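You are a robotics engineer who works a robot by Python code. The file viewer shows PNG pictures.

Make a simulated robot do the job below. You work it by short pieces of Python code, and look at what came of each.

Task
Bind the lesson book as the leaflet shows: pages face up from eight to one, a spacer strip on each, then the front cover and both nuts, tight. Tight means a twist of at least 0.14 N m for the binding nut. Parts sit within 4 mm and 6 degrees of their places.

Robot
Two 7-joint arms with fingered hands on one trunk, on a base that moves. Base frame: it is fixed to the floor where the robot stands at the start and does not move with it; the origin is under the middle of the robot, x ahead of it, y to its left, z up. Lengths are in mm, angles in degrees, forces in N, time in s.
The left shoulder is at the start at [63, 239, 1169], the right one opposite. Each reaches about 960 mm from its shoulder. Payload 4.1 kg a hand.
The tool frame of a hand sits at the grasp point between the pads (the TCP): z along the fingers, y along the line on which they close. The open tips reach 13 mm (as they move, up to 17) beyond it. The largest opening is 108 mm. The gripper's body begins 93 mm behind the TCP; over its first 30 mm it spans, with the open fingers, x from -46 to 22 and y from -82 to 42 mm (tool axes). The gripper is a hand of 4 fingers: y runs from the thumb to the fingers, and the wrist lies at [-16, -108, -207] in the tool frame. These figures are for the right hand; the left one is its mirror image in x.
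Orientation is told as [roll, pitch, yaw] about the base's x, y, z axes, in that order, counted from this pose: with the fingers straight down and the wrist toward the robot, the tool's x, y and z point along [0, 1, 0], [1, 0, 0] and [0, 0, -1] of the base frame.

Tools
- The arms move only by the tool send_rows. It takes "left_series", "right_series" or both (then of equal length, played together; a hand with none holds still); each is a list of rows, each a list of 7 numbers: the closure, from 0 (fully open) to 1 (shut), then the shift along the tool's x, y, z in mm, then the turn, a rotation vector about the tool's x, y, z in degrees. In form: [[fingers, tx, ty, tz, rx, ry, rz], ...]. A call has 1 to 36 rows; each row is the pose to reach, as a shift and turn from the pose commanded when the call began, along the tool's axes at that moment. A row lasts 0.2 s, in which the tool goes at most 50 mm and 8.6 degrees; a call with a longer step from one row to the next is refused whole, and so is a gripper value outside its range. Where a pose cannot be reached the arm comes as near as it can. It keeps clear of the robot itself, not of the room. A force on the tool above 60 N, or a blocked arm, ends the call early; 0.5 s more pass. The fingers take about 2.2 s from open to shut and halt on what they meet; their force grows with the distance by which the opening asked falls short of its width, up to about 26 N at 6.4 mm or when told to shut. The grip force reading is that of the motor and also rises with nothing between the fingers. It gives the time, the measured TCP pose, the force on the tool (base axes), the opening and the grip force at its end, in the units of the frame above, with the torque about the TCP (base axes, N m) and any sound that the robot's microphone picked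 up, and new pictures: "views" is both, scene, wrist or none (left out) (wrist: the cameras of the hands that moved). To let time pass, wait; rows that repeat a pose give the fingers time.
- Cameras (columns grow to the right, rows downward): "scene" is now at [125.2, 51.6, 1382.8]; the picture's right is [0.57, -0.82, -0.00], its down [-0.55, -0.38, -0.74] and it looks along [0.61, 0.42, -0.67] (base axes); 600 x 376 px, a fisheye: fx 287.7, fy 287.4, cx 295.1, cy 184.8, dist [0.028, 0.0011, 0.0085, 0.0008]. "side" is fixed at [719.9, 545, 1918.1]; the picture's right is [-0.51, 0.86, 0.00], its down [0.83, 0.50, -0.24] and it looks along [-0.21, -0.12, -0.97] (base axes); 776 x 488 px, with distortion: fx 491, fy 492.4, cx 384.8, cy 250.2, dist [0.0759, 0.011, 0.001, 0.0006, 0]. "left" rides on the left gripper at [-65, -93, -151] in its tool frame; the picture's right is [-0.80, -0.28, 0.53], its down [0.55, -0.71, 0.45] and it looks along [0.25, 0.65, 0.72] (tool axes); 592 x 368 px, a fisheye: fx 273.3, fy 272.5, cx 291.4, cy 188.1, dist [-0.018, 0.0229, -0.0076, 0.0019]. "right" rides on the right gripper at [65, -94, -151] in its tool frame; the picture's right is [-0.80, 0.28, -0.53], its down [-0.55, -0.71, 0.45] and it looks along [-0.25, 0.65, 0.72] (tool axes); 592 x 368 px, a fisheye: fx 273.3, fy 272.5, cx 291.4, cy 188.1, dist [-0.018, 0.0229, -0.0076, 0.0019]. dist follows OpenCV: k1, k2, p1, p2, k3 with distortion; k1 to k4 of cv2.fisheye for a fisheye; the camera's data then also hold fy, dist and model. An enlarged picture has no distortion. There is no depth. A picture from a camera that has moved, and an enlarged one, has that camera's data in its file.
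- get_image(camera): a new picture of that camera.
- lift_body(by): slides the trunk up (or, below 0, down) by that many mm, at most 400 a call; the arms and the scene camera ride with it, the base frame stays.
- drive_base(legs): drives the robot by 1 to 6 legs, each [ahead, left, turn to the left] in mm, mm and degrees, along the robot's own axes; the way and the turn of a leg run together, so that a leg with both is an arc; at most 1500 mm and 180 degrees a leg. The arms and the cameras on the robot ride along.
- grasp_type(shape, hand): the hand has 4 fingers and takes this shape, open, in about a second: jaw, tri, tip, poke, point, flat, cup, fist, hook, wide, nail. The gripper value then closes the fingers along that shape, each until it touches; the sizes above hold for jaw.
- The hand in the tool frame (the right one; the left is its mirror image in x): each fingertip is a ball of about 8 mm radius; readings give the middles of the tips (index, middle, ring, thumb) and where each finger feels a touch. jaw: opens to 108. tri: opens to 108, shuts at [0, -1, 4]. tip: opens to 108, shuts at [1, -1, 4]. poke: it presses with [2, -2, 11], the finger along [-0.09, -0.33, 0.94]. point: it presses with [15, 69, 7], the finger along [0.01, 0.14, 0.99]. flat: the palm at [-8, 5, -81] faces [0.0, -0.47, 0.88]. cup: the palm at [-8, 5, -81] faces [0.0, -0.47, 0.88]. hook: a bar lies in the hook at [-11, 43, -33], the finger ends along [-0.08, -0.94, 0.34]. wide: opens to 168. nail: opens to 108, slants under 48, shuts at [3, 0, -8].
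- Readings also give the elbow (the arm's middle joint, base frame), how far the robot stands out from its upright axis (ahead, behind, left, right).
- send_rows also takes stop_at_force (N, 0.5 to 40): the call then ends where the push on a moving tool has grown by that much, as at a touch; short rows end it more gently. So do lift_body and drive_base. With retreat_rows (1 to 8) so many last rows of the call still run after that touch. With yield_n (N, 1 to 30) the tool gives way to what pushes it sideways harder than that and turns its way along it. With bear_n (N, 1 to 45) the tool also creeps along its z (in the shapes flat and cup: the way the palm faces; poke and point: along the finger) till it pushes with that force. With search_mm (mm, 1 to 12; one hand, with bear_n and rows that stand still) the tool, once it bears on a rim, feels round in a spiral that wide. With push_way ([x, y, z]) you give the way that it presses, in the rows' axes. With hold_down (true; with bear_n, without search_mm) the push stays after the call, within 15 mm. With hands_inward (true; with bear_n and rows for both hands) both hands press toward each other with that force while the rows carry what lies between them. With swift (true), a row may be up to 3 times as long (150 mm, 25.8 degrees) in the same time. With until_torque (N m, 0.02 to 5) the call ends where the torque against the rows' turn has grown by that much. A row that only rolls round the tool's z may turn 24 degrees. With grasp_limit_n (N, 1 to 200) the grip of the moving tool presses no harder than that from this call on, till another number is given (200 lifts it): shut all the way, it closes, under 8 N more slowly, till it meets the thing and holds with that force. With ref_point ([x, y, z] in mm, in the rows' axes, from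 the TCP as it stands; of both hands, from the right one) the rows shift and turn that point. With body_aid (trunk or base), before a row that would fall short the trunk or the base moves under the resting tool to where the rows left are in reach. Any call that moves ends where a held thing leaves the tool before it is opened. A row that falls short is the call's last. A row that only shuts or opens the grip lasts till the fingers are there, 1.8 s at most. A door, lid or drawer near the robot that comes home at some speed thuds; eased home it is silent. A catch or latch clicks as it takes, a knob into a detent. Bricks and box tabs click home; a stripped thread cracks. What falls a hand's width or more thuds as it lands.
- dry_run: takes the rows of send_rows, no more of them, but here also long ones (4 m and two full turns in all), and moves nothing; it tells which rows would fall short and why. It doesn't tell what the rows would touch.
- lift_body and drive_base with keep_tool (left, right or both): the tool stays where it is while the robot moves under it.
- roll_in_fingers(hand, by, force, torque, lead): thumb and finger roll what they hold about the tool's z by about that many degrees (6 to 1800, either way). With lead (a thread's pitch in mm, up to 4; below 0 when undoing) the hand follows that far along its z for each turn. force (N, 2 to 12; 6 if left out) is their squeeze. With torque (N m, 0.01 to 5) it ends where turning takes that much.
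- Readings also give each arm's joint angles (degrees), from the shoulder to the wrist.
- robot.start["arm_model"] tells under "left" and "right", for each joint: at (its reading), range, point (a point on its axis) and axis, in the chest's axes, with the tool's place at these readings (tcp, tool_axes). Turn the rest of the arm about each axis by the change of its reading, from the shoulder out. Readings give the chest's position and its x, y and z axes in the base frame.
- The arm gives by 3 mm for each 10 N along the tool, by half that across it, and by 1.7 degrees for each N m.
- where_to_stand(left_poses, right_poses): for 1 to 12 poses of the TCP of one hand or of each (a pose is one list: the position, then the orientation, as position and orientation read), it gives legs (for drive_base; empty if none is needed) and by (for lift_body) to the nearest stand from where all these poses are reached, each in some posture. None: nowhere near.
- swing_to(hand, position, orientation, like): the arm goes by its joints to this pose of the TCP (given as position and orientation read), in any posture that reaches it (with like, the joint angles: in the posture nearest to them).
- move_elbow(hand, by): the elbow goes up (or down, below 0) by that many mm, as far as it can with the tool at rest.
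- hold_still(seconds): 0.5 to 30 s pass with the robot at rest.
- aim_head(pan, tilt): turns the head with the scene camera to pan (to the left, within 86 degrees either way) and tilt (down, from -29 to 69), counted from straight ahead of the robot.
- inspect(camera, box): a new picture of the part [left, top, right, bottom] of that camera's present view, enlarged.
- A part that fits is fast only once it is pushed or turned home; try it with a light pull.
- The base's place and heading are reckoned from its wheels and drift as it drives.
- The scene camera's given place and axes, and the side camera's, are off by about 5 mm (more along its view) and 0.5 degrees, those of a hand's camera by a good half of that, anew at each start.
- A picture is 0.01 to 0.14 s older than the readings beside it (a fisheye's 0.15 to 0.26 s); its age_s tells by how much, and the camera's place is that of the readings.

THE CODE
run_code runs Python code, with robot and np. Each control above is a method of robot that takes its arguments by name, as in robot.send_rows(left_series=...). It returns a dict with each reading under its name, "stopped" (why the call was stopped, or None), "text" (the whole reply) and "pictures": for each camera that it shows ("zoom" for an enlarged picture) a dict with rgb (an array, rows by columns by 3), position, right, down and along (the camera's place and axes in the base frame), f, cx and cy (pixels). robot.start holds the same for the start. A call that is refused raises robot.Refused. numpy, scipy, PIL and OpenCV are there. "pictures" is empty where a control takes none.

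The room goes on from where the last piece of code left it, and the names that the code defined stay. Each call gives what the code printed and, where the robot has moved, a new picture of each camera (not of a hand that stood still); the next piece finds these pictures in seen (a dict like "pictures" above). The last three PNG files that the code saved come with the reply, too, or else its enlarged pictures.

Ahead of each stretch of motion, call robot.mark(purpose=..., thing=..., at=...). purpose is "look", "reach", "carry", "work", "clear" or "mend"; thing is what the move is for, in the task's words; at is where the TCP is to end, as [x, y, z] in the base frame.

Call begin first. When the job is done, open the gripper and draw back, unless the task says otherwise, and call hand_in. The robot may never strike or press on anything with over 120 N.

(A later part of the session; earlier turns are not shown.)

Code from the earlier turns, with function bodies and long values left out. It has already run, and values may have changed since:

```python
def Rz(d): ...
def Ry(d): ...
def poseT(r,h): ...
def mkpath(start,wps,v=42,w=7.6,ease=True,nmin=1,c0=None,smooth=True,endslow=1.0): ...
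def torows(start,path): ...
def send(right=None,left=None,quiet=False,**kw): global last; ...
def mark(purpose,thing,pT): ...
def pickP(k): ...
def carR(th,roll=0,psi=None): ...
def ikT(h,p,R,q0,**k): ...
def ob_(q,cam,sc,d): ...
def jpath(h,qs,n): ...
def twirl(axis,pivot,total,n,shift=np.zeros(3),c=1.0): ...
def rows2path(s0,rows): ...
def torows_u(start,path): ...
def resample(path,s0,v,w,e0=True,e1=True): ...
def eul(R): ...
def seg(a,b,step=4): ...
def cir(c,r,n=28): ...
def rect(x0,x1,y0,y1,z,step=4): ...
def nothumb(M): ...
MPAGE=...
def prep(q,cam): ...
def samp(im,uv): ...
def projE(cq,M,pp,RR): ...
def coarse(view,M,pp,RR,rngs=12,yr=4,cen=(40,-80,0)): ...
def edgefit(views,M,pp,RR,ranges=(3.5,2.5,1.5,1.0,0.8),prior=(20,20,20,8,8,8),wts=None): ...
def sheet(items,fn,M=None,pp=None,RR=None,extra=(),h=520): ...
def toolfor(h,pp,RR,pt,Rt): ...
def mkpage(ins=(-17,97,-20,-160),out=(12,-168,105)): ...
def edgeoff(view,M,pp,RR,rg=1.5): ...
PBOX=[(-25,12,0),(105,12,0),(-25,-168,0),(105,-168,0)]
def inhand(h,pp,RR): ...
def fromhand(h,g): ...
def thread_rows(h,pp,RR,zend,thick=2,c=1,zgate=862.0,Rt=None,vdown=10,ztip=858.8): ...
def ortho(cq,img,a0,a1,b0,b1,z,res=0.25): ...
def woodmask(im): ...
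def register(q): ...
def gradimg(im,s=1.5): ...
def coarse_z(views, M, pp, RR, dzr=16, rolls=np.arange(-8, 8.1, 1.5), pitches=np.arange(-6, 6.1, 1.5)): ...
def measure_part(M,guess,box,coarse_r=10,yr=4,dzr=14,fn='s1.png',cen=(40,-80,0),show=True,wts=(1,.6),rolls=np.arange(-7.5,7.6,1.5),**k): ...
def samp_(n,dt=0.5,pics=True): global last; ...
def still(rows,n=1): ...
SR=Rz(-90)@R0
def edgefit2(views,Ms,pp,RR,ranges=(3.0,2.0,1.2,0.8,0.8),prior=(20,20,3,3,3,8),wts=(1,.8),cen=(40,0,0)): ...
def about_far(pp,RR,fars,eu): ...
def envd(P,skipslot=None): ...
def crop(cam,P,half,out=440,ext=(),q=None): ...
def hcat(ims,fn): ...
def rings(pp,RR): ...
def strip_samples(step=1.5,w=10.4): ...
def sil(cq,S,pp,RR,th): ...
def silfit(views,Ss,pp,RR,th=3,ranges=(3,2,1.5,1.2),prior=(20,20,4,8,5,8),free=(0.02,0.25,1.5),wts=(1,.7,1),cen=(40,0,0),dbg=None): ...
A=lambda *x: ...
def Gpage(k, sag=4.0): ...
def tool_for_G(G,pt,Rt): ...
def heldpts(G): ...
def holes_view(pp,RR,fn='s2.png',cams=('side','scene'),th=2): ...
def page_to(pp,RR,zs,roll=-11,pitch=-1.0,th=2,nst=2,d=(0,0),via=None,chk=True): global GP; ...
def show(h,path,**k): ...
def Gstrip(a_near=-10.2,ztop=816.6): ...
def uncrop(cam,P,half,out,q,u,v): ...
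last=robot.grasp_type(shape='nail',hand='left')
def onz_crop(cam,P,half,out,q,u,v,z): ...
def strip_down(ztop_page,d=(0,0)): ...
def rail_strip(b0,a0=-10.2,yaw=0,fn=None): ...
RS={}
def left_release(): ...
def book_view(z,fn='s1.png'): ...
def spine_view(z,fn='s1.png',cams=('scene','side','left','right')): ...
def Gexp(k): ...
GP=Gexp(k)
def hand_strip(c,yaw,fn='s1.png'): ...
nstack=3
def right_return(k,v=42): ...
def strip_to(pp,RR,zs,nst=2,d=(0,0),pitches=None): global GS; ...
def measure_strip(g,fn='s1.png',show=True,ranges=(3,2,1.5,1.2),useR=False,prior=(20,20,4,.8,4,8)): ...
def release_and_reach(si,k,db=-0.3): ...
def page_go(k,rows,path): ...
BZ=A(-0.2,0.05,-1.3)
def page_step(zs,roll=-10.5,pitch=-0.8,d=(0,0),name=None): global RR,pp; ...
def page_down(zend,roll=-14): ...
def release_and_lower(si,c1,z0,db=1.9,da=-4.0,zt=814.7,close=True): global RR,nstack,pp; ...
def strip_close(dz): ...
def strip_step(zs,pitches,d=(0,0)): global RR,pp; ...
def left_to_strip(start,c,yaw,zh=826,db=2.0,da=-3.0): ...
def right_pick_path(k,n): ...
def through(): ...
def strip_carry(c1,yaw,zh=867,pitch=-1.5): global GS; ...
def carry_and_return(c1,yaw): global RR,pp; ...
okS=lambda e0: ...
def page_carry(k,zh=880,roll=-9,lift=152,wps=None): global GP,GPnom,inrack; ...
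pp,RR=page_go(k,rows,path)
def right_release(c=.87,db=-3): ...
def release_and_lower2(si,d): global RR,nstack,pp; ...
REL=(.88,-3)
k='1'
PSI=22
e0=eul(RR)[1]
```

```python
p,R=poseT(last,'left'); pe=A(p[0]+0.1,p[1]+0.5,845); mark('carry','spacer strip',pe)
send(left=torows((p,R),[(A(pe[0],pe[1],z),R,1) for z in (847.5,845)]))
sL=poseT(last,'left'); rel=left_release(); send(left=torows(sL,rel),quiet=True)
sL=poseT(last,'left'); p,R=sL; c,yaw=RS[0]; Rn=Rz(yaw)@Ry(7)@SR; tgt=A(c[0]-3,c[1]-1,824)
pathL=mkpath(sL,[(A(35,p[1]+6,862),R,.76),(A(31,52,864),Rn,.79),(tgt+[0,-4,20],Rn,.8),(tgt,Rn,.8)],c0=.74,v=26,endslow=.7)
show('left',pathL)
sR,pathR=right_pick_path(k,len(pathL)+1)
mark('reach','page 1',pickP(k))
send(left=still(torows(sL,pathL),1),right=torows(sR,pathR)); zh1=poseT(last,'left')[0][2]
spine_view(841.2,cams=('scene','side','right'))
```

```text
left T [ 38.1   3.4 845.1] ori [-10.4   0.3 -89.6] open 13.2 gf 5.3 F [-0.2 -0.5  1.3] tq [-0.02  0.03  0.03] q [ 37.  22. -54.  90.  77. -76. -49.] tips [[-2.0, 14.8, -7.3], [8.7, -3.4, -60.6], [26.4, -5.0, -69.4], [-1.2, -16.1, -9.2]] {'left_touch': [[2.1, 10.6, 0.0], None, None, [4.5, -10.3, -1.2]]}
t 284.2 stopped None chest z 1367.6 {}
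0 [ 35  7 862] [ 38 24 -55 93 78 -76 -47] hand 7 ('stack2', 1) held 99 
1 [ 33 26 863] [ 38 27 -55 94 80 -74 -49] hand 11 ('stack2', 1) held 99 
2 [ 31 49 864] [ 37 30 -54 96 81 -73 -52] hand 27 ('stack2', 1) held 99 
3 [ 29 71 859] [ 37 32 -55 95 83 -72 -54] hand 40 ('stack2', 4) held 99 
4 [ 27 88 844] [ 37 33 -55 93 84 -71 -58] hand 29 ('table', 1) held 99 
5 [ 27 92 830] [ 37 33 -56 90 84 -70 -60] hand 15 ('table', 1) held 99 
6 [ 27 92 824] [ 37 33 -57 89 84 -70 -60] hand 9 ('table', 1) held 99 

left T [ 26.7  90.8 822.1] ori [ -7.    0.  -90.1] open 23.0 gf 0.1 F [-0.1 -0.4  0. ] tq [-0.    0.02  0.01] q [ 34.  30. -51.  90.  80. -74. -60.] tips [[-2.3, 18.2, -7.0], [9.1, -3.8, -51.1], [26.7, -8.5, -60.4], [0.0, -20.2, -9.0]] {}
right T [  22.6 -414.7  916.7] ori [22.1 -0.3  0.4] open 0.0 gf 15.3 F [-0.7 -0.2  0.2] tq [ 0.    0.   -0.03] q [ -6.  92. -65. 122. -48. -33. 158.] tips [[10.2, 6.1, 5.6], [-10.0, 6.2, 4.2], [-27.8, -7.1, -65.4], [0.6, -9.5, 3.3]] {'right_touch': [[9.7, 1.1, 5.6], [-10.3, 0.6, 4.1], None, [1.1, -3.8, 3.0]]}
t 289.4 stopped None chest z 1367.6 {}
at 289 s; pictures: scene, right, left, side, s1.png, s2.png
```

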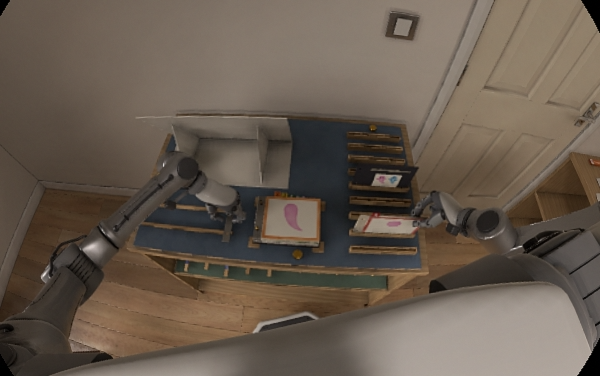

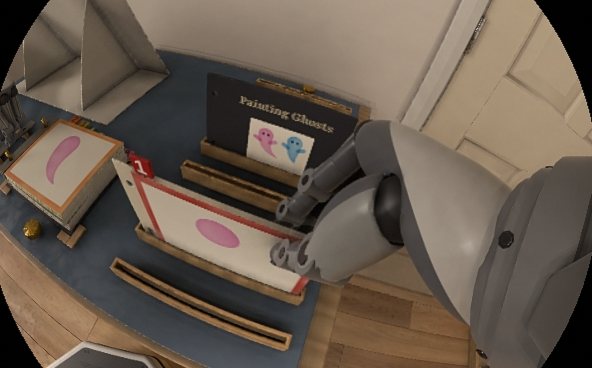

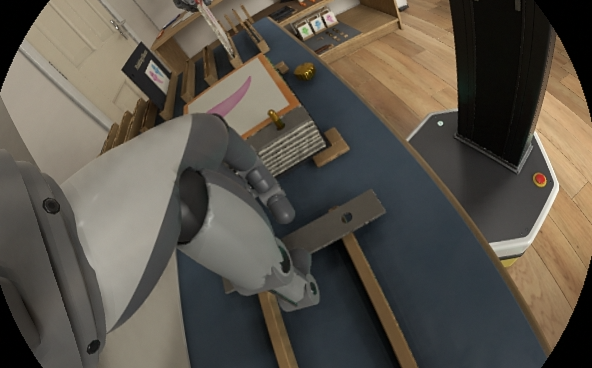

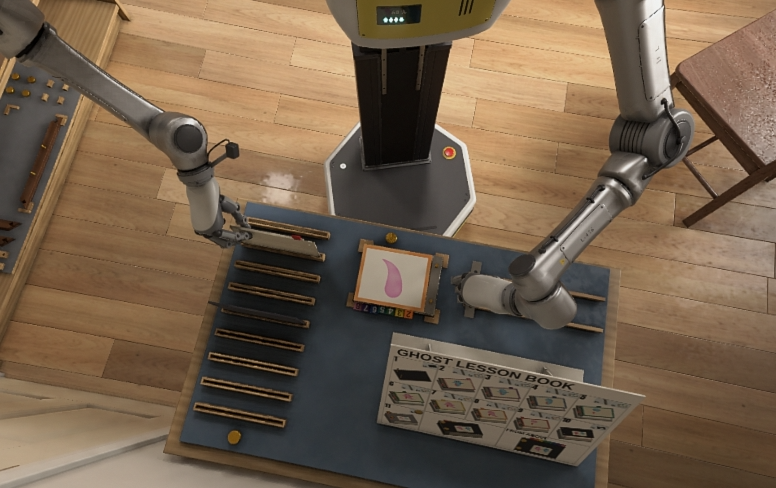

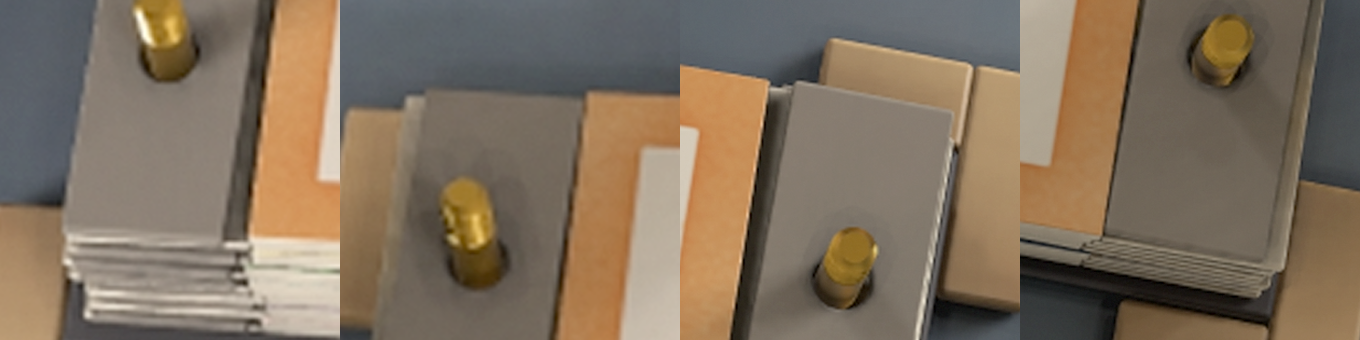

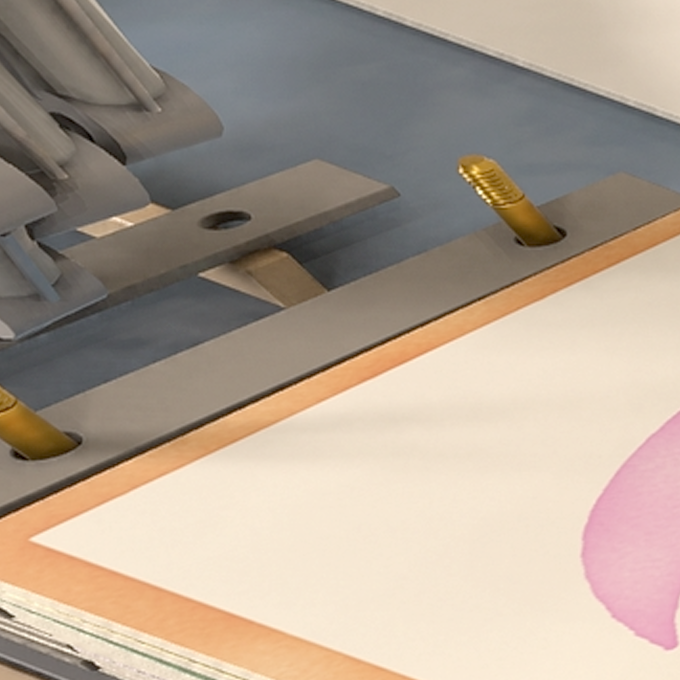

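```python
rows,path=page_carry(k,zh=880,roll=-10.5,wps=[(A(30,-424,982),carR(12),1),(A(55,-410,1003),carR(40),1),(A(78,-335,1015),carR(68,2),1),(A(87,-205,995),carR(86,5),1)])
```

```text
0 [ 23 -415 936] [-10 94 -61 125 -45 -33 155] hand 100 ('slot1', 1) held -2 slot1
1 [ 24 -417 966] [-12 100 -57 129 -40 -30 155] hand 121 ('pgC', 6) held 28 slot1
2 [ 28 -423 978] [-11 104 -55 130 -28 -23 149] hand 119 ('pgC', 6) held 41 slot1
3 [ 33 -424 986] [ -4 106 -59 133 -5 -20 133] hand 115 ('pgC', 6) held 52 slot1
4 [ 39 -422 992] [ 7 106 -64 136 26 -22 108] hand 110 ('pgC', 6) held 63 slot1
5 [ 45 -418 997] [ 17 105 -65 136 56 -28 87] hand 103 ('pgC', 6) held 73 slot6
6 [ 52 -413 1001] [ 24 102 -63 133 77 -36 74] hand 97 ('pgC', 6) held 83 slot6
7 [ 58 -406 1005] [ 28 99 -62 129 90 -45 68] hand 92 ('pgC', 6) held 95 slot6
8 [ 64 -393 1009] [ 32 94 -61 124 99 -54 65] hand 88 ('pgC', 6) held 108 slot6
9 [ 70 -375 1012] [ 35 89 -60 120 105 -63 66] hand 84 ('pgC', 6) held 117 stack2
10 [ 75 -352 1014] [ 39 83 -60 114 109 -70 67] hand 77 ('pgC', 10) held 119 stack2
11 [ 80 -322 1015] [ 42 77 -61 109 113 -77 70] hand 68 ('pgC', 10) held 116 pgC
12 [ 83 -284 1011] [ 45 70 -62 103 116 -81 73] hand 56 ('pgC', 10) held 111 pgC
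13 [ 85 -245 1005] [ 48 64 -63 98 118 -84 76] hand 45 ('pgC', 9) held 106 pgC
14 [ 87 -207 996] [ 50 58 -65 93 119 -86 79] hand 35 ('pgC', 10) held 90 strut
15 [ 88 -173 977] [ 51 52 -66 87 119 -87 81] hand 33 ('pgC', 15) held 65 strut
16 [ 89 -146 949] [ 52 45 -68 80 118 -88 82] hand 36 ('pgC', 15) held 53 strut
17 [ 89 -137 921] [ 51 42 -69 75 117 -88 80] hand 39 ('leaf', 19) held 32 posts
18 [ 89 -136 906] [ 50 40 -69 72 116 -88 78] hand 27 ('stack2', 6) held 18 posts

every row is in reach
at 289 s; pictures: scene, side
```

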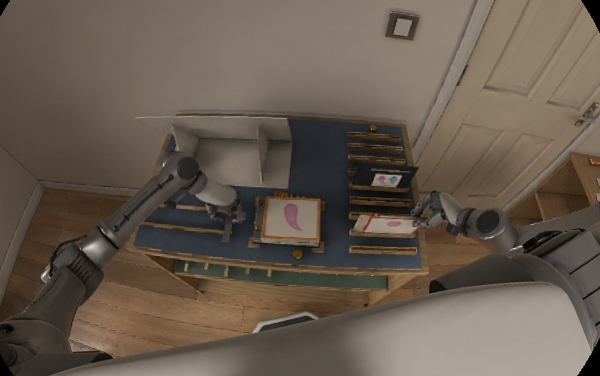

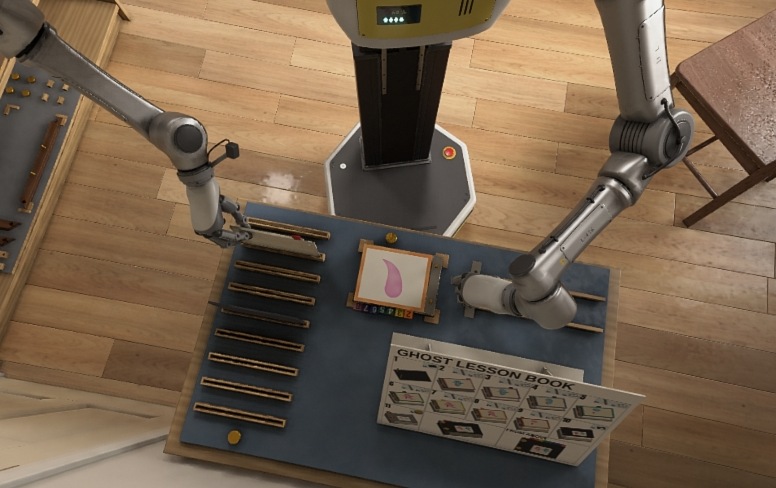

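```python
pp,RR=page_go(k,rows,path)
```

```text
right T [  89.3 -137.1  904.6] ori [-70.4  80.1 -93.3] open 0.0 gf 15.0 F [-0.8  0.2  0.1] tq [-0.03 -0.01  0.01] q [ 54.  42. -77.  74. 122. -83.  76.] tips [[8.8, 5.9, 5.1], [-9.1, 6.0, 3.1], [-26.7, -5.1, -71.0], [0.9, -9.0, 3.2]] {'right_touch': [[9.1, 1.4, 5.4], [-8.9, 0.6, 3.4], None, [0.8, -4.4, 3.5]]}
t 294.1 stopped None chest z 1367.7 {}
guess [  0.7  -2.8 878.1] [-10.7  -1.1   0. ]
part [ -8.64  -4.64 877.6 ] [-10.45  -1.06   3.48] far hole [ 71.2    0.21 879.07] (0.12, 0.92) reg [[0.39, 0.88], [0.82, 0.86]]
part [ -8.63  -4.64 877.67] [-10.44  -1.06   3.45] far hole [ 71.21   0.19 879.15] (0.12, 0.91) reg [[0.38, 0.88], [0.79, 0.84]]
at 294 s; pictures: scene, right, side, s1.png
```

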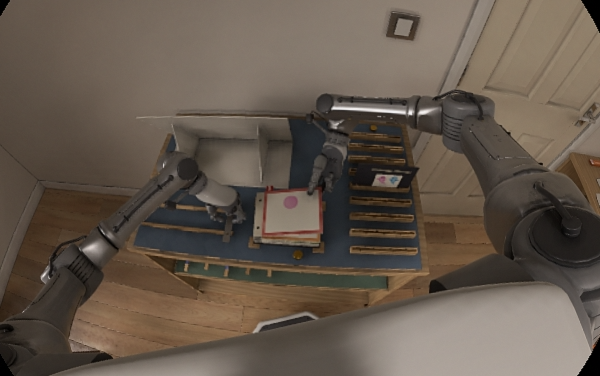

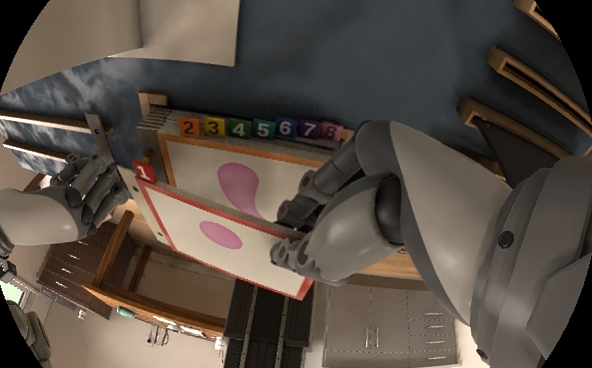

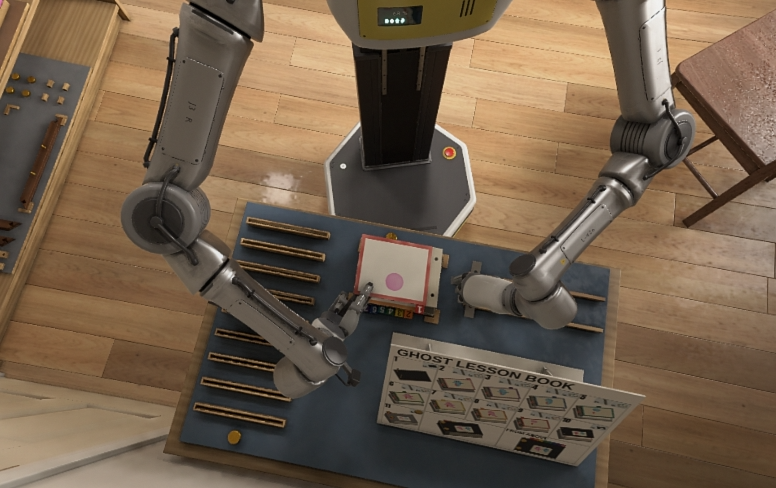

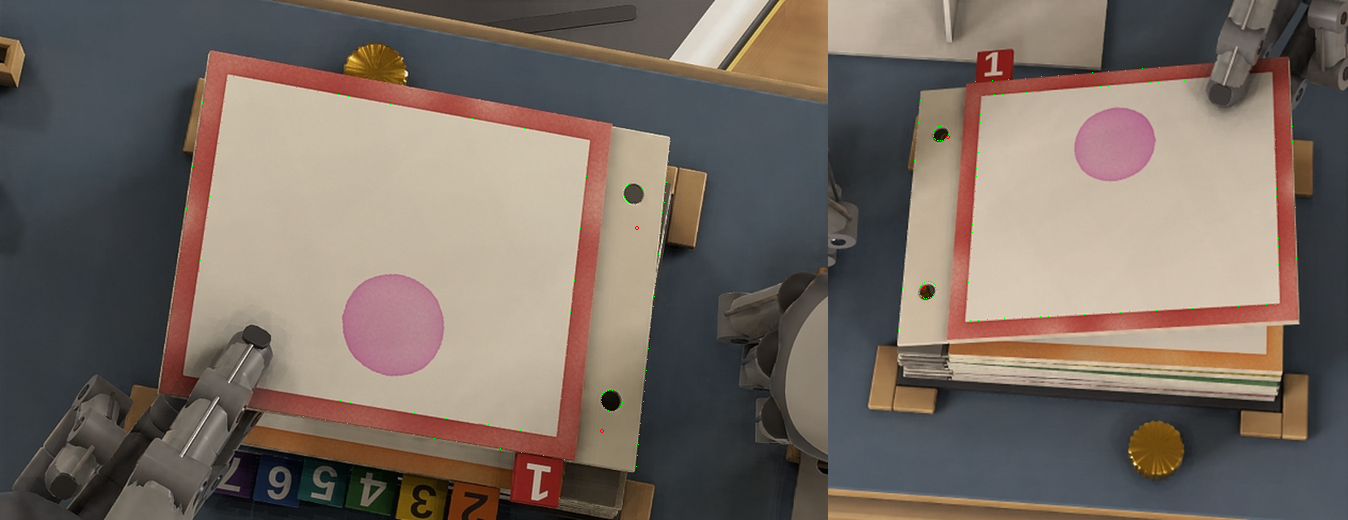

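```python
import inspect as _i
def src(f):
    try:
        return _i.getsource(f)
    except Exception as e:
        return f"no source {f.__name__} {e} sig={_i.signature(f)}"
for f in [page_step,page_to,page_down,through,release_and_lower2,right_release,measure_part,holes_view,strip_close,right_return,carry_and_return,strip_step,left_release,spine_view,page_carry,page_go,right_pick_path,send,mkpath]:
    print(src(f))
print(k,nstack,PSI,REL,pp,eul(RR),BZ)
```

```text
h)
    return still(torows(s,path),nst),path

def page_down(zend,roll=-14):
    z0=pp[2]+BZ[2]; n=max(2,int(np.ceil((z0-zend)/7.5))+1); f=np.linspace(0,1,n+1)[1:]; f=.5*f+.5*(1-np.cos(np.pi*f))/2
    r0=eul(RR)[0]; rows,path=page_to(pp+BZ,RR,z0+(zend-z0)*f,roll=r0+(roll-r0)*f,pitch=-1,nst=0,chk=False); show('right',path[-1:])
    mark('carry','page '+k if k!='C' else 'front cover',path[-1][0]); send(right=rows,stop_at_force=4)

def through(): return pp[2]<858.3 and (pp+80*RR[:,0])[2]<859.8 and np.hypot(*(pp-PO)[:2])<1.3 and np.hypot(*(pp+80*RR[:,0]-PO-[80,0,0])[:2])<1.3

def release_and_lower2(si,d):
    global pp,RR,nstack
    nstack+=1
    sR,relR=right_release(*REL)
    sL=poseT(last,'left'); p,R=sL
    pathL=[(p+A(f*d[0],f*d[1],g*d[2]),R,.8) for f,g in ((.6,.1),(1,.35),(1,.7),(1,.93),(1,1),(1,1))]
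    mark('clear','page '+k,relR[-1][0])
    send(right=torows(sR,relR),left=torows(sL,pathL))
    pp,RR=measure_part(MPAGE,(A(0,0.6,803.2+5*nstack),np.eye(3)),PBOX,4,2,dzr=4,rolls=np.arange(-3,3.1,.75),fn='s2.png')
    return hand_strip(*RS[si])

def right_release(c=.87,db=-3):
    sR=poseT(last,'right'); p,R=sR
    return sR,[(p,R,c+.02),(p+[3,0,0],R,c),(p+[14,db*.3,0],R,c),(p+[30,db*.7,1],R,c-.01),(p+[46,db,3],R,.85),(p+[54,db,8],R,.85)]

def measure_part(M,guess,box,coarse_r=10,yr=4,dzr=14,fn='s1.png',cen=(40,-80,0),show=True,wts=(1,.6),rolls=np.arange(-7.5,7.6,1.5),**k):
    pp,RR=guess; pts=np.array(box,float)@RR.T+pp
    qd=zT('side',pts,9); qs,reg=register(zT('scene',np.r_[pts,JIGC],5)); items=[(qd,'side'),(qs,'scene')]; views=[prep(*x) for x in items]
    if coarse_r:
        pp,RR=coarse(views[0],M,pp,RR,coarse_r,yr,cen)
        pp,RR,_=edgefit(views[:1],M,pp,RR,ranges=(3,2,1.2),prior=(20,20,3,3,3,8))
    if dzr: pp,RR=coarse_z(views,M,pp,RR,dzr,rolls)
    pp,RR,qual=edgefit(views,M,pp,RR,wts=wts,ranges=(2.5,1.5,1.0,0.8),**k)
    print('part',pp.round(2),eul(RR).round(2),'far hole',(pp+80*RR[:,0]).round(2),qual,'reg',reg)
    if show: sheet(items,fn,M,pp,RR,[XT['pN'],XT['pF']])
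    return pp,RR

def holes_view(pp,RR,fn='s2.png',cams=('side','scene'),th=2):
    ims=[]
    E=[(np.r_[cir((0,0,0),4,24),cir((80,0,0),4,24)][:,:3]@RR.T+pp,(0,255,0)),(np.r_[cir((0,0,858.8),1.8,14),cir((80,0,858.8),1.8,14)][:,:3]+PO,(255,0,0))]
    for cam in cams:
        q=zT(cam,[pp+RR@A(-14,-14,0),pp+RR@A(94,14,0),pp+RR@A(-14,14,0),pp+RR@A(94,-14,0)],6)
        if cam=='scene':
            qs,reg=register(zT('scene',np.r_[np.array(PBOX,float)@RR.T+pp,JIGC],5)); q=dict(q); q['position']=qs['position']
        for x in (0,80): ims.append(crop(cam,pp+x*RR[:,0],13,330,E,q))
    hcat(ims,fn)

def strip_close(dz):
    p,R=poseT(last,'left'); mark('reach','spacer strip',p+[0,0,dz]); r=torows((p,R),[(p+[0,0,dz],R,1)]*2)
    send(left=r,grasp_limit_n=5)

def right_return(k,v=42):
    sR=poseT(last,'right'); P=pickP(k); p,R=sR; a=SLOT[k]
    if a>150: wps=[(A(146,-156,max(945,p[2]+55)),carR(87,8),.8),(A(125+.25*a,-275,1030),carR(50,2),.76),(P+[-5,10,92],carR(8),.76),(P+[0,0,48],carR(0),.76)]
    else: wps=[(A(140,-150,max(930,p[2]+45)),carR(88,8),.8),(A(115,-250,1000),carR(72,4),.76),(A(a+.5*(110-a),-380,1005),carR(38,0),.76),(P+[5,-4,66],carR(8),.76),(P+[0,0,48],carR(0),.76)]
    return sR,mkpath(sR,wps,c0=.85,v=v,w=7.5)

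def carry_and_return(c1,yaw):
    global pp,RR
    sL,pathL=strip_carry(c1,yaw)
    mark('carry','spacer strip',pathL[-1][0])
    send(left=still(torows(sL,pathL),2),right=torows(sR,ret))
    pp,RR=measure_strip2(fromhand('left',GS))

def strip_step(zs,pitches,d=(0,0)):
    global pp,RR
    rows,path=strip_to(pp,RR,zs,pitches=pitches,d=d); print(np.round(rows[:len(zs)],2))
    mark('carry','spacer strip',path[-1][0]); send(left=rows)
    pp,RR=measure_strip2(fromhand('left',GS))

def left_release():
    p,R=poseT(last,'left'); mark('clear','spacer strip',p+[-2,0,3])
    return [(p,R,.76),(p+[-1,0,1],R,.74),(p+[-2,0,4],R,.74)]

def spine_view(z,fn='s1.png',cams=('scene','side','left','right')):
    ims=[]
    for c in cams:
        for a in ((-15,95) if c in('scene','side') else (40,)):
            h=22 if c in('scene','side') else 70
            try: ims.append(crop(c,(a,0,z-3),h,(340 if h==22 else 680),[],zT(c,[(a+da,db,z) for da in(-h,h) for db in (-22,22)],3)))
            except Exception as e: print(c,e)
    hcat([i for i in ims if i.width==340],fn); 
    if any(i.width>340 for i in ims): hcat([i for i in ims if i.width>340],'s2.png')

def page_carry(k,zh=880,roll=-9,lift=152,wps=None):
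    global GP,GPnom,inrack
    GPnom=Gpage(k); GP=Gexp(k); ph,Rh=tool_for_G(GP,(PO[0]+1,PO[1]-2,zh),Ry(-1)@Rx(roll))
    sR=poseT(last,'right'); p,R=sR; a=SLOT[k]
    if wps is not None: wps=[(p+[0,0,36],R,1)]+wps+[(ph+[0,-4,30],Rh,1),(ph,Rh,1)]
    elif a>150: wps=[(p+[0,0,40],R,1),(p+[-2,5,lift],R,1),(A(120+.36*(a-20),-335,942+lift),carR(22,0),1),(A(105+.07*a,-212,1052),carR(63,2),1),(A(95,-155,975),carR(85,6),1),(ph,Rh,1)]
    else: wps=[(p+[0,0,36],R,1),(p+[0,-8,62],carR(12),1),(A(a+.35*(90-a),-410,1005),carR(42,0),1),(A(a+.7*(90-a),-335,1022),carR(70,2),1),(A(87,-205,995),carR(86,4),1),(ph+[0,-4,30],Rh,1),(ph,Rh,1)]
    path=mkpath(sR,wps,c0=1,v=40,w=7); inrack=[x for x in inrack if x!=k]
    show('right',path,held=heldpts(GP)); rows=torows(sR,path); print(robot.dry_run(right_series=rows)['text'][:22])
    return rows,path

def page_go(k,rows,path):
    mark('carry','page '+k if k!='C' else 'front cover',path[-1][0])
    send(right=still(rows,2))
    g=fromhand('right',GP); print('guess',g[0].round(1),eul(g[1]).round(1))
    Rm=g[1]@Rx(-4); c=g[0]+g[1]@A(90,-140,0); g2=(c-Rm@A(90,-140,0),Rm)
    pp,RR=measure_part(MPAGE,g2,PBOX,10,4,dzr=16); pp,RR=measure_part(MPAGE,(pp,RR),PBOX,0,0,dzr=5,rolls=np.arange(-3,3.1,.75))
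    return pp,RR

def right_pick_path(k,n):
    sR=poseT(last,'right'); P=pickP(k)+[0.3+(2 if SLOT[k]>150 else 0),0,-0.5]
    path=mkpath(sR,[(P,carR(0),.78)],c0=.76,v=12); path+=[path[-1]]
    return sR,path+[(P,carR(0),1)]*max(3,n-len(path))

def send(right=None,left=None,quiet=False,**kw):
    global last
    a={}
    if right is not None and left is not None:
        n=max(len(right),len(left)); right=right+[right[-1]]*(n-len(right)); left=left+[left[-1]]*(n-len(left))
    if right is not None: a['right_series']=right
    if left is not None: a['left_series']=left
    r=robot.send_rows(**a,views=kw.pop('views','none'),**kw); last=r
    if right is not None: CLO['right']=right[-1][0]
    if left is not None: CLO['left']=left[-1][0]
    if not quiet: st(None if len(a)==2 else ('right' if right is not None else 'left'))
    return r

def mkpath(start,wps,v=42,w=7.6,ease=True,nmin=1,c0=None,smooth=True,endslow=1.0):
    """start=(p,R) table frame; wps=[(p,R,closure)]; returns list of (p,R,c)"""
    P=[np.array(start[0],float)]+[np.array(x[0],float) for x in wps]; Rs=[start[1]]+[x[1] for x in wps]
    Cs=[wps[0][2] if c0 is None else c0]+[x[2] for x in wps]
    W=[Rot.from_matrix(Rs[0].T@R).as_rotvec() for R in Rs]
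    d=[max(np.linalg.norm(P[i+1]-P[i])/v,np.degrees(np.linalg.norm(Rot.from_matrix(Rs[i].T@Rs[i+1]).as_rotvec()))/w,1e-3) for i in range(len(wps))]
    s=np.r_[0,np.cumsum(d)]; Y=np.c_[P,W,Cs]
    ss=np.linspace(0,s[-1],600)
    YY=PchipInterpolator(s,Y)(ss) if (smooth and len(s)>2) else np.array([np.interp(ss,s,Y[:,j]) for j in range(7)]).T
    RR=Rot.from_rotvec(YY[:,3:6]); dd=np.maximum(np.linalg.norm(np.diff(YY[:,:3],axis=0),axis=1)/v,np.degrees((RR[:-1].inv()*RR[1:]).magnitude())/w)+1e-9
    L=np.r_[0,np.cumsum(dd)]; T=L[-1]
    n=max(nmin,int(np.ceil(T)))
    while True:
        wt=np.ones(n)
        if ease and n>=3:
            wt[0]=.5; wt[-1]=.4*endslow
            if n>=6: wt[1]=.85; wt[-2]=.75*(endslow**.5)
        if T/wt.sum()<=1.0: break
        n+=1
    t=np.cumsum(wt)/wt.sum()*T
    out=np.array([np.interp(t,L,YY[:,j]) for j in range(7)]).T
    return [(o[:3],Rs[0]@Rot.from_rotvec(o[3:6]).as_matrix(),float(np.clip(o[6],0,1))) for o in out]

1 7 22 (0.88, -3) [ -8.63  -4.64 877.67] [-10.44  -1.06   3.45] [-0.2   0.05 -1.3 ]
at 294 s; pictures: none, as the robot has not moved
```

```python
rows,path=page_to(pp+BZ,RR,[870,865,863],roll=-12,pitch=-.6)
page_step([870,865,863.5],roll=-12,pitch=-.6)
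```

```text
0 [  90. -137.  901.] [ 53.  42. -76.  73. 121. -82.  79.] err 0.0 hand 23 ('stack2', 6) held 99 
1 [  90. -137.  896.] [ 52.  41. -74.  72. 120. -83.  79.] err 0.0 hand 18 ('stack2', 6) held 99 
2 [  90. -137.  894.] [ 51.  41. -73.  72. 119. -84.  79.] err 0.0 hand 16 ('stack2', 6) held 99 
[[ 1.   1.2  3.2 -0.1  0.3  3.4  1.8]
 [ 1.   2.   8.1  0.2  0.3  3.4  1.8]
 [ 1.   2.3  9.6  0.3  0.3  3.4  1.8]]
right T [  90. -137.  893.] ori [-73.1  78.6 -99.7] open 0.0 gf 14.4 F [ 0.2 -0.1 -0.2] tq [-0.04 -0.02  0.02] q [ 53.  42. -77.  72. 122. -81.  78.] tips [[8.8, 5.9, 5.1], [-10.2, 5.3, 4.3], [-26.7, -5.1, -71.0], [0.4, -10.0, 2.2]] {'right_touch': [[9.5, 0.9, 4.9], [-9.9, 1.6, 3.1], None, [1.7, -4.5, 2.2]]}
t 295.6 stopped None chest z 1367.7 {}
part [  3.21   1.8  864.25] [-12.15  -0.15  -1.23] far hole [ 83.2    0.09 864.45] (0.12, 0.91) reg [[0.43, 0.96], [0.86, 0.92]]
at 296 s; pictures: scene, right, side, s2.png
```

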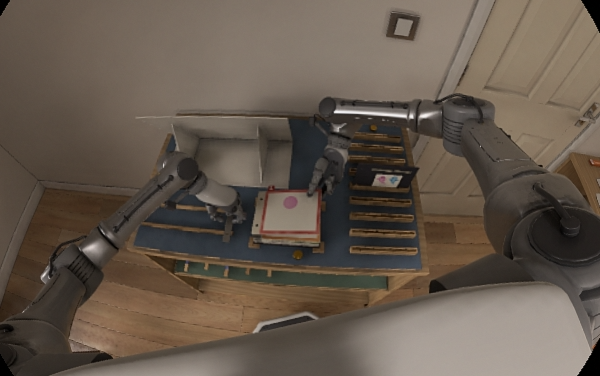

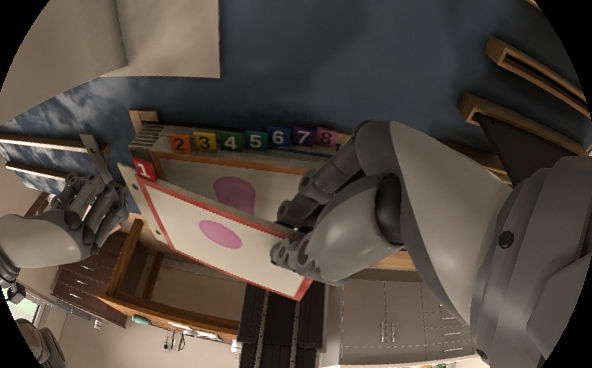

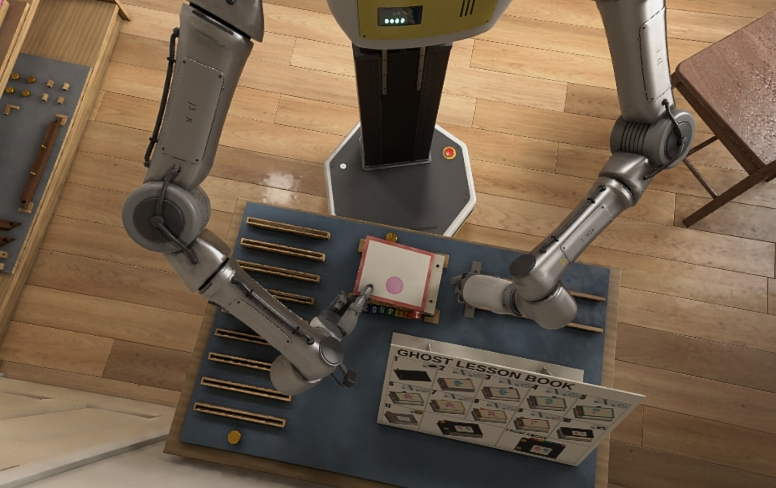

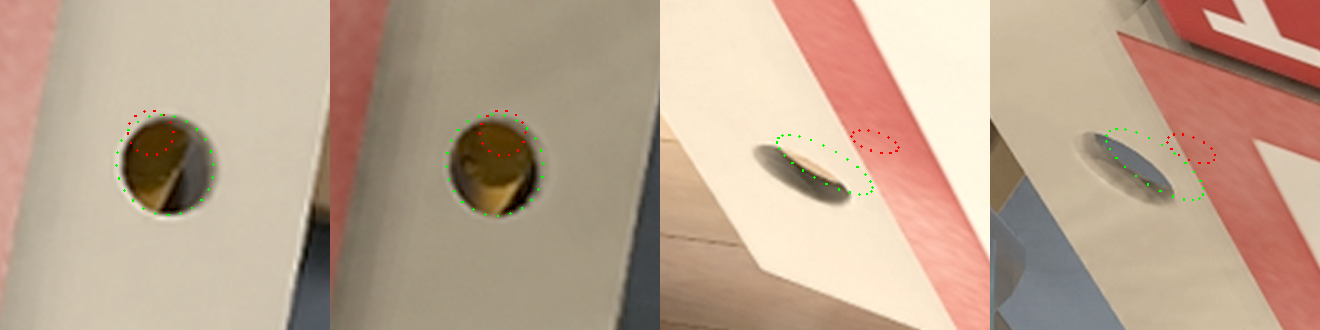

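```python
page_step([862.5,862],roll=-12.3,pitch=-.5,d=(0.3,-0.1))
```

```text
[[ 1.   0.5 -0.6  0.6 -0.6 -1.1 -0.1]
 [ 1.   0.6 -0.1  0.6 -0.6 -1.1 -0.1]]
right T [  90.4 -134.3  893.9] ori [-70.9  78.7 -96.2] open 0.0 gf 14.8 F [-0.2  0.4 -0.3] tq [-0.02 -0.02  0.  ] q [ 53.  42. -77.  73. 121. -81.  78.] tips [[8.8, 5.9, 5.1], [-10.2, 5.3, 4.3], [-26.7, -5.1, -71.0], [0.4, -10.0, 2.2]] {'right_touch': [[9.0, 1.2, 5.7], [-9.9, 0.3, 3.9], None, [1.0, -4.1, 3.7]]}
t 296.9 stopped None chest z 1367.7 {}
part [  0.48   1.21 863.83] [-12.13  -0.61  -0.21] far hole [ 80.48   0.91 864.68] (0.12, 0.89) reg [[0.33, 0.95], [0.77, 0.88]]
at 297 s; pictures: scene, right, side, s2.png
```

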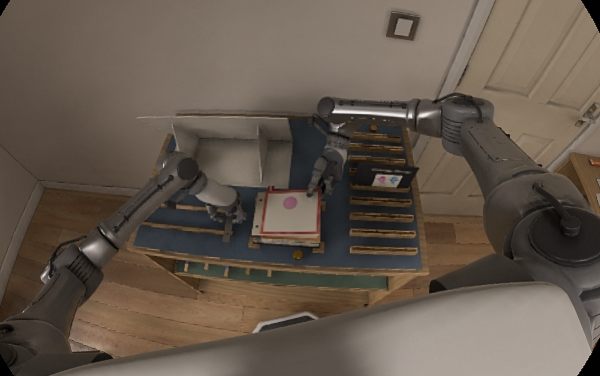

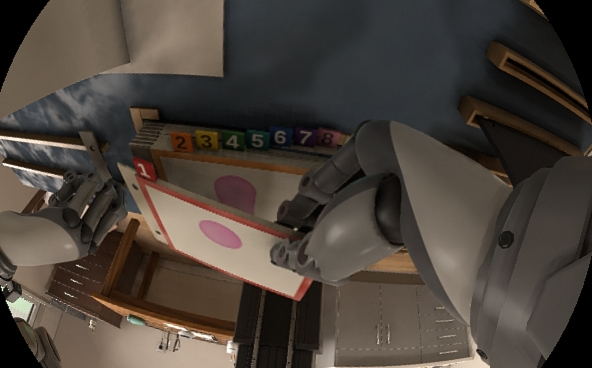

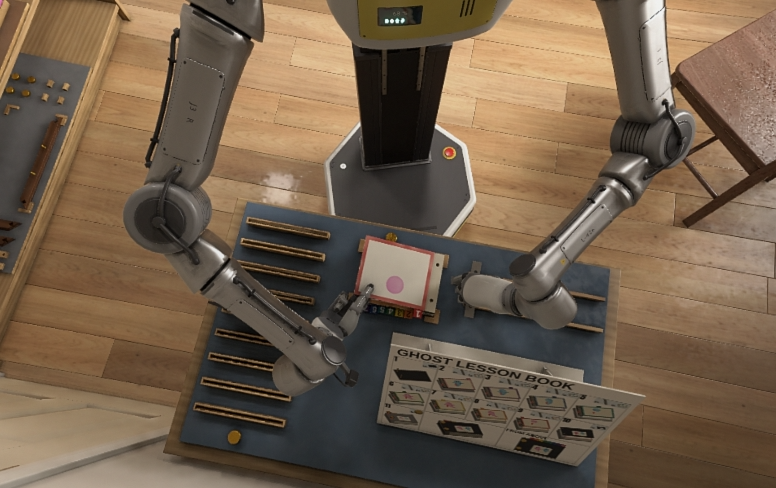

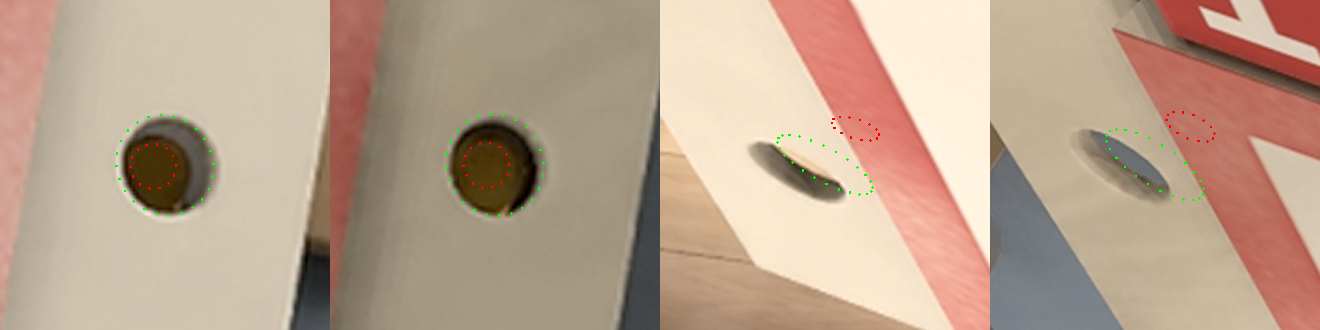

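```python
rows,path=page_to(pp+BZ,RR,[861,858,855],roll=-12.8,pitch=-.6,d=(0.1,-0.2))
page_step([861,858,855],roll=-12.8,pitch=-.6,d=(0.1,-0.2)); print(through())
```

```text
0 [  90. -134.  894.] [ 53.  40. -76.  71. 120. -83.  78.] err 0.0 hand 17 ('stack2', 6) held 99 
1 [  90. -134.  891.] [ 52.  40. -75.  71. 119. -84.  78.] err 0.0 hand 14 ('stack2', 6) held 99 
2 [  90. -134.  888.] [ 52.  39. -74.  70. 118. -84.  78.] err 0.0 hand 11 ('stack2', 6) held 99 
[[ 1.   0.  -0.1  0.  -0.3 -0.2  0.6]
 [ 1.   0.6  2.9  0.2 -0.3 -0.2  0.6]
 [ 1.   1.2  5.8  0.4 -0.3 -0.2  0.6]]
right T [  90.2 -135.9  888.4] ori [-70.7  77.8 -95.7] open 0.0 gf 14.9 F [-0.9 -0.2 -1.5] tq [-0.02 -0.   -0.02] q [ 54.  41. -78.  71. 121. -82.  78.] tips [[8.7, 5.2, 4.9], [-10.2, 5.3, 4.3], [-26.7, -5.1, -71.0], [0.4, -10.0, 2.2]] {'right_touch': [[8.9, 1.3, 5.0], [-10.0, 1.4, 4.5], None, [1.7, -3.9, 2.6]]}
t 298.4 stopped None chest z 1367.7 {}
part [ -0.3    0.08 856.96] [-12.31  -1.11   0.43] far hole [ 79.68   0.69 858.51] (0.12, 0.94) reg [[0.38, 0.91], [0.8, 0.85]]
True
at 298 s; pictures: scene, right, side, s2.png
```

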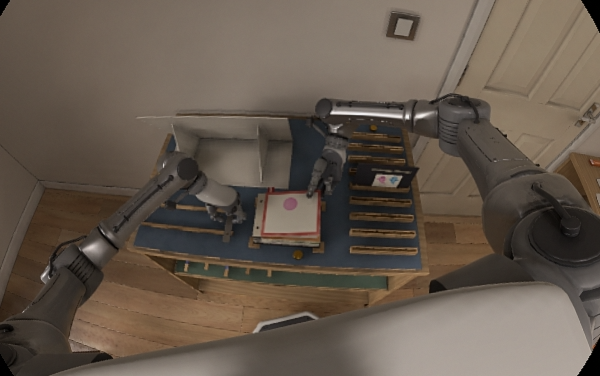

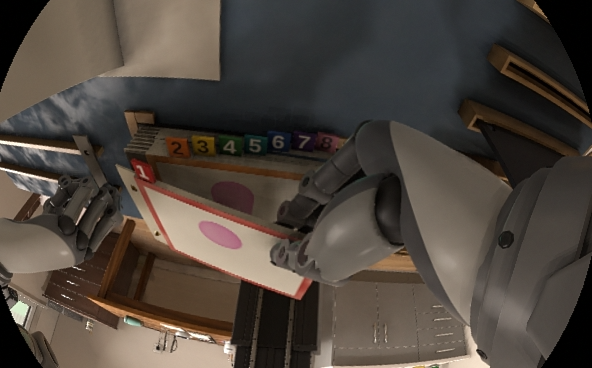

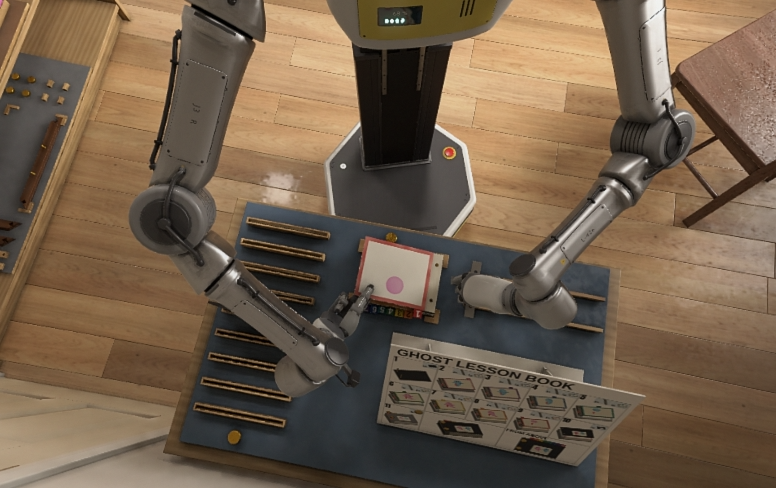

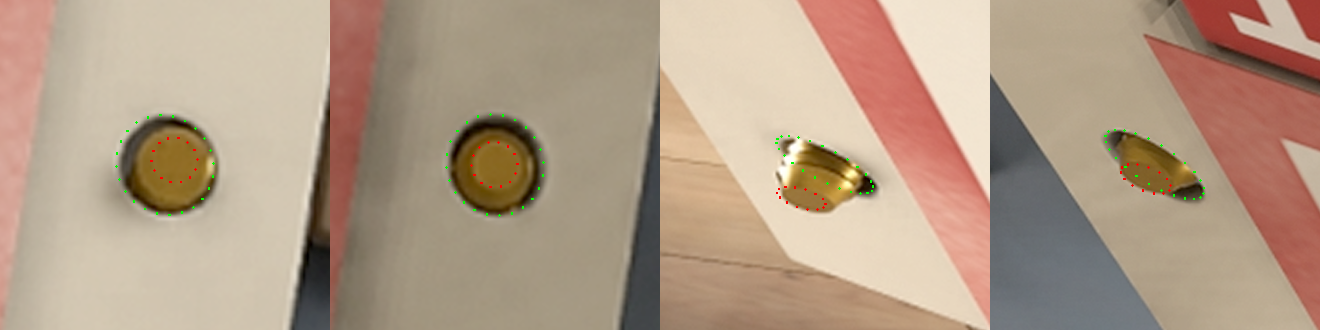

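```python
rows,path=page_to(pp+BZ,RR,[854,852.7],roll=[-13.2,-13.6],pitch=-0.2,d=(0.1,0.1),nst=1)
mark('carry','page 1',path[-1][0]); send(right=rows,stop_at_force=4)
print(poseT(last,'left')[0]); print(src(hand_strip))
g=fromhand('right',GP)
pp,RR=measure_part(MPAGE,(g[0]-BZ,g[1]),PBOX,4,2,dzr=6,rolls=np.arange(-3,3.1,.75),show=False)
holes_view(pp+BZ,RR,cams=('side','right'))
```

```text
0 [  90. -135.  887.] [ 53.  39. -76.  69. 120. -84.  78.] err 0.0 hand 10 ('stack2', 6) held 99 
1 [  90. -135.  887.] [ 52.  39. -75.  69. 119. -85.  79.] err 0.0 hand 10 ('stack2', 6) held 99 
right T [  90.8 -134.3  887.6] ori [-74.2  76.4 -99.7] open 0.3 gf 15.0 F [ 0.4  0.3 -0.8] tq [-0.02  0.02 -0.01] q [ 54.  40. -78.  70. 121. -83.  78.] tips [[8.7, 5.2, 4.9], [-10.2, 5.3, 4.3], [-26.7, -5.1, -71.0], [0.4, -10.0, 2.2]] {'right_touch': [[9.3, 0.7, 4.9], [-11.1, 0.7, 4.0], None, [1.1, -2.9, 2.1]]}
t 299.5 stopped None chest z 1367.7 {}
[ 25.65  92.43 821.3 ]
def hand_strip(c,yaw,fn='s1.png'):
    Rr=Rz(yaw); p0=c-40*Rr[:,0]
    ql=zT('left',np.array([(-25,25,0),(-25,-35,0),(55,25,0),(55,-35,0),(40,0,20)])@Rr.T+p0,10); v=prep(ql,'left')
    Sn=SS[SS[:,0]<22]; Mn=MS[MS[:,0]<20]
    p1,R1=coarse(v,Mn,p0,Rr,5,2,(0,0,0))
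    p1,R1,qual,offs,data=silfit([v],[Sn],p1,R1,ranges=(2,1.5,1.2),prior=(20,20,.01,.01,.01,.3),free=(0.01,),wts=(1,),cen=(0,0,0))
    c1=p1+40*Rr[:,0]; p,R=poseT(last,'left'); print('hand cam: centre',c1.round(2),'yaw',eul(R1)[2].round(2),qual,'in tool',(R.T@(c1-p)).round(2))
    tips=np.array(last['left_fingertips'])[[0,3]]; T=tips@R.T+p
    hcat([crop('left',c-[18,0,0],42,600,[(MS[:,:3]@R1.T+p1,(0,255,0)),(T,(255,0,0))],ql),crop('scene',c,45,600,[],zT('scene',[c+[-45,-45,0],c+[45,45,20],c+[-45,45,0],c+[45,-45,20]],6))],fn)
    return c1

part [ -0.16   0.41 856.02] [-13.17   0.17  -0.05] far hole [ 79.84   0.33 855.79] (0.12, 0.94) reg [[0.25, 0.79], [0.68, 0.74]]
at 300 s; pictures: scene, right, side, s2.png
```

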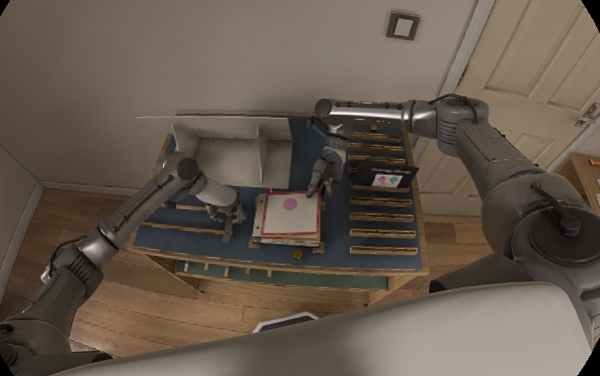

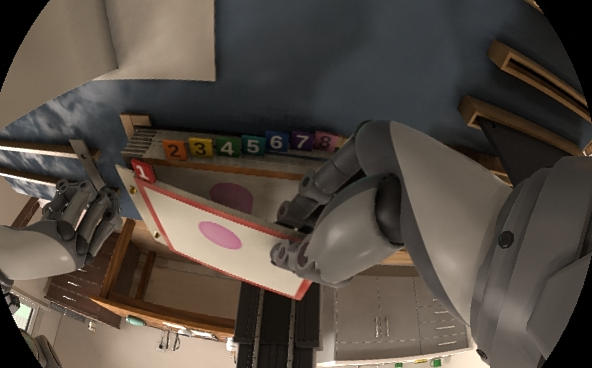

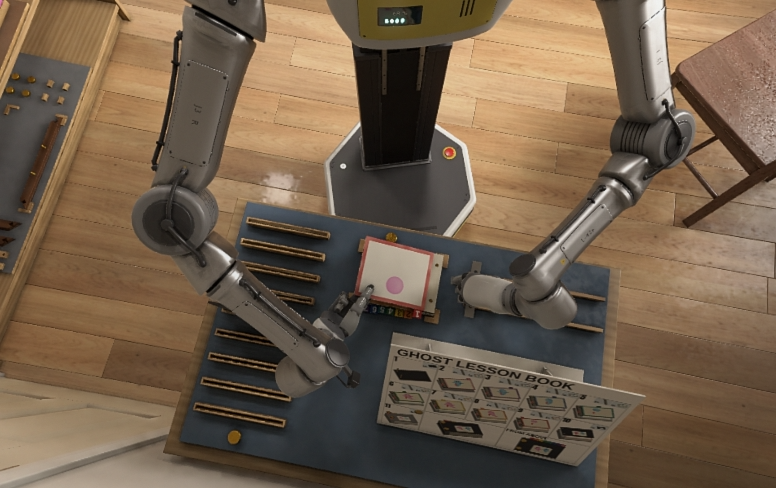

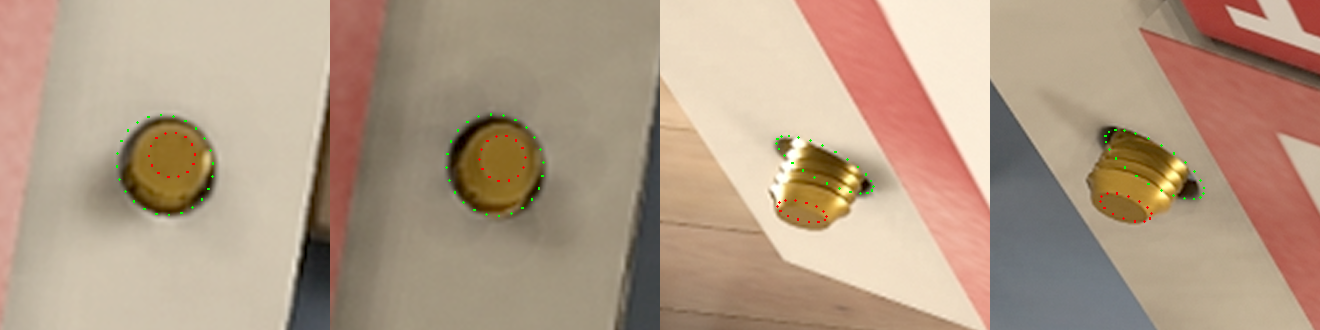

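```python
c1=release_and_lower2(0,(0,0.9,-6.8))
```

```text
left T [ 27.1  94.  814.6] ori [ -7.    0.  -90.1] open 23.0 gf 0.1 F [ 0.1  0.2 -0.3] tq [-0.02 -0.02  0.  ] q [ 33.  30. -51.  89.  80. -74. -62.] tips [[-2.3, 18.2, -7.0], [9.1, -3.8, -51.1], [26.7, -8.5, -60.4], [0.0, -20.2, -9.0]] {}
right T [ 144.6 -137.   896.6] ori [ -74.6   76.6 -100. ] open 16.9 gf 0.1 F [-0.9 -0.2 -0.8] tq [0.02 0.02 0.  ] q [ 57.  34. -76.  52. 122. -91.  70.] tips [[9.8, 15.2, 4.0], [-9.9, 16.4, 4.3], [-27.6, -8.0, -59.8], [0.1, -17.1, 3.1]] {}
t 302.0 stopped None chest z 1370.3 {}
part [ -0.48   0.88 842.91] [ 0.1  -0.01 -0.  ] far hole [ 79.52   0.88 842.92] (0.09, 0.91) reg [[0.14, 0.74], [0.57, 0.65]]
hand cam: centre [ 28.53  91.18 816.6 ] yaw 0.0 [(96, 0.09)] in tool [ 1.2   2.86 -2.16]
at 302 s; pictures: scene, right, left, side, s2.png, s1.png
```

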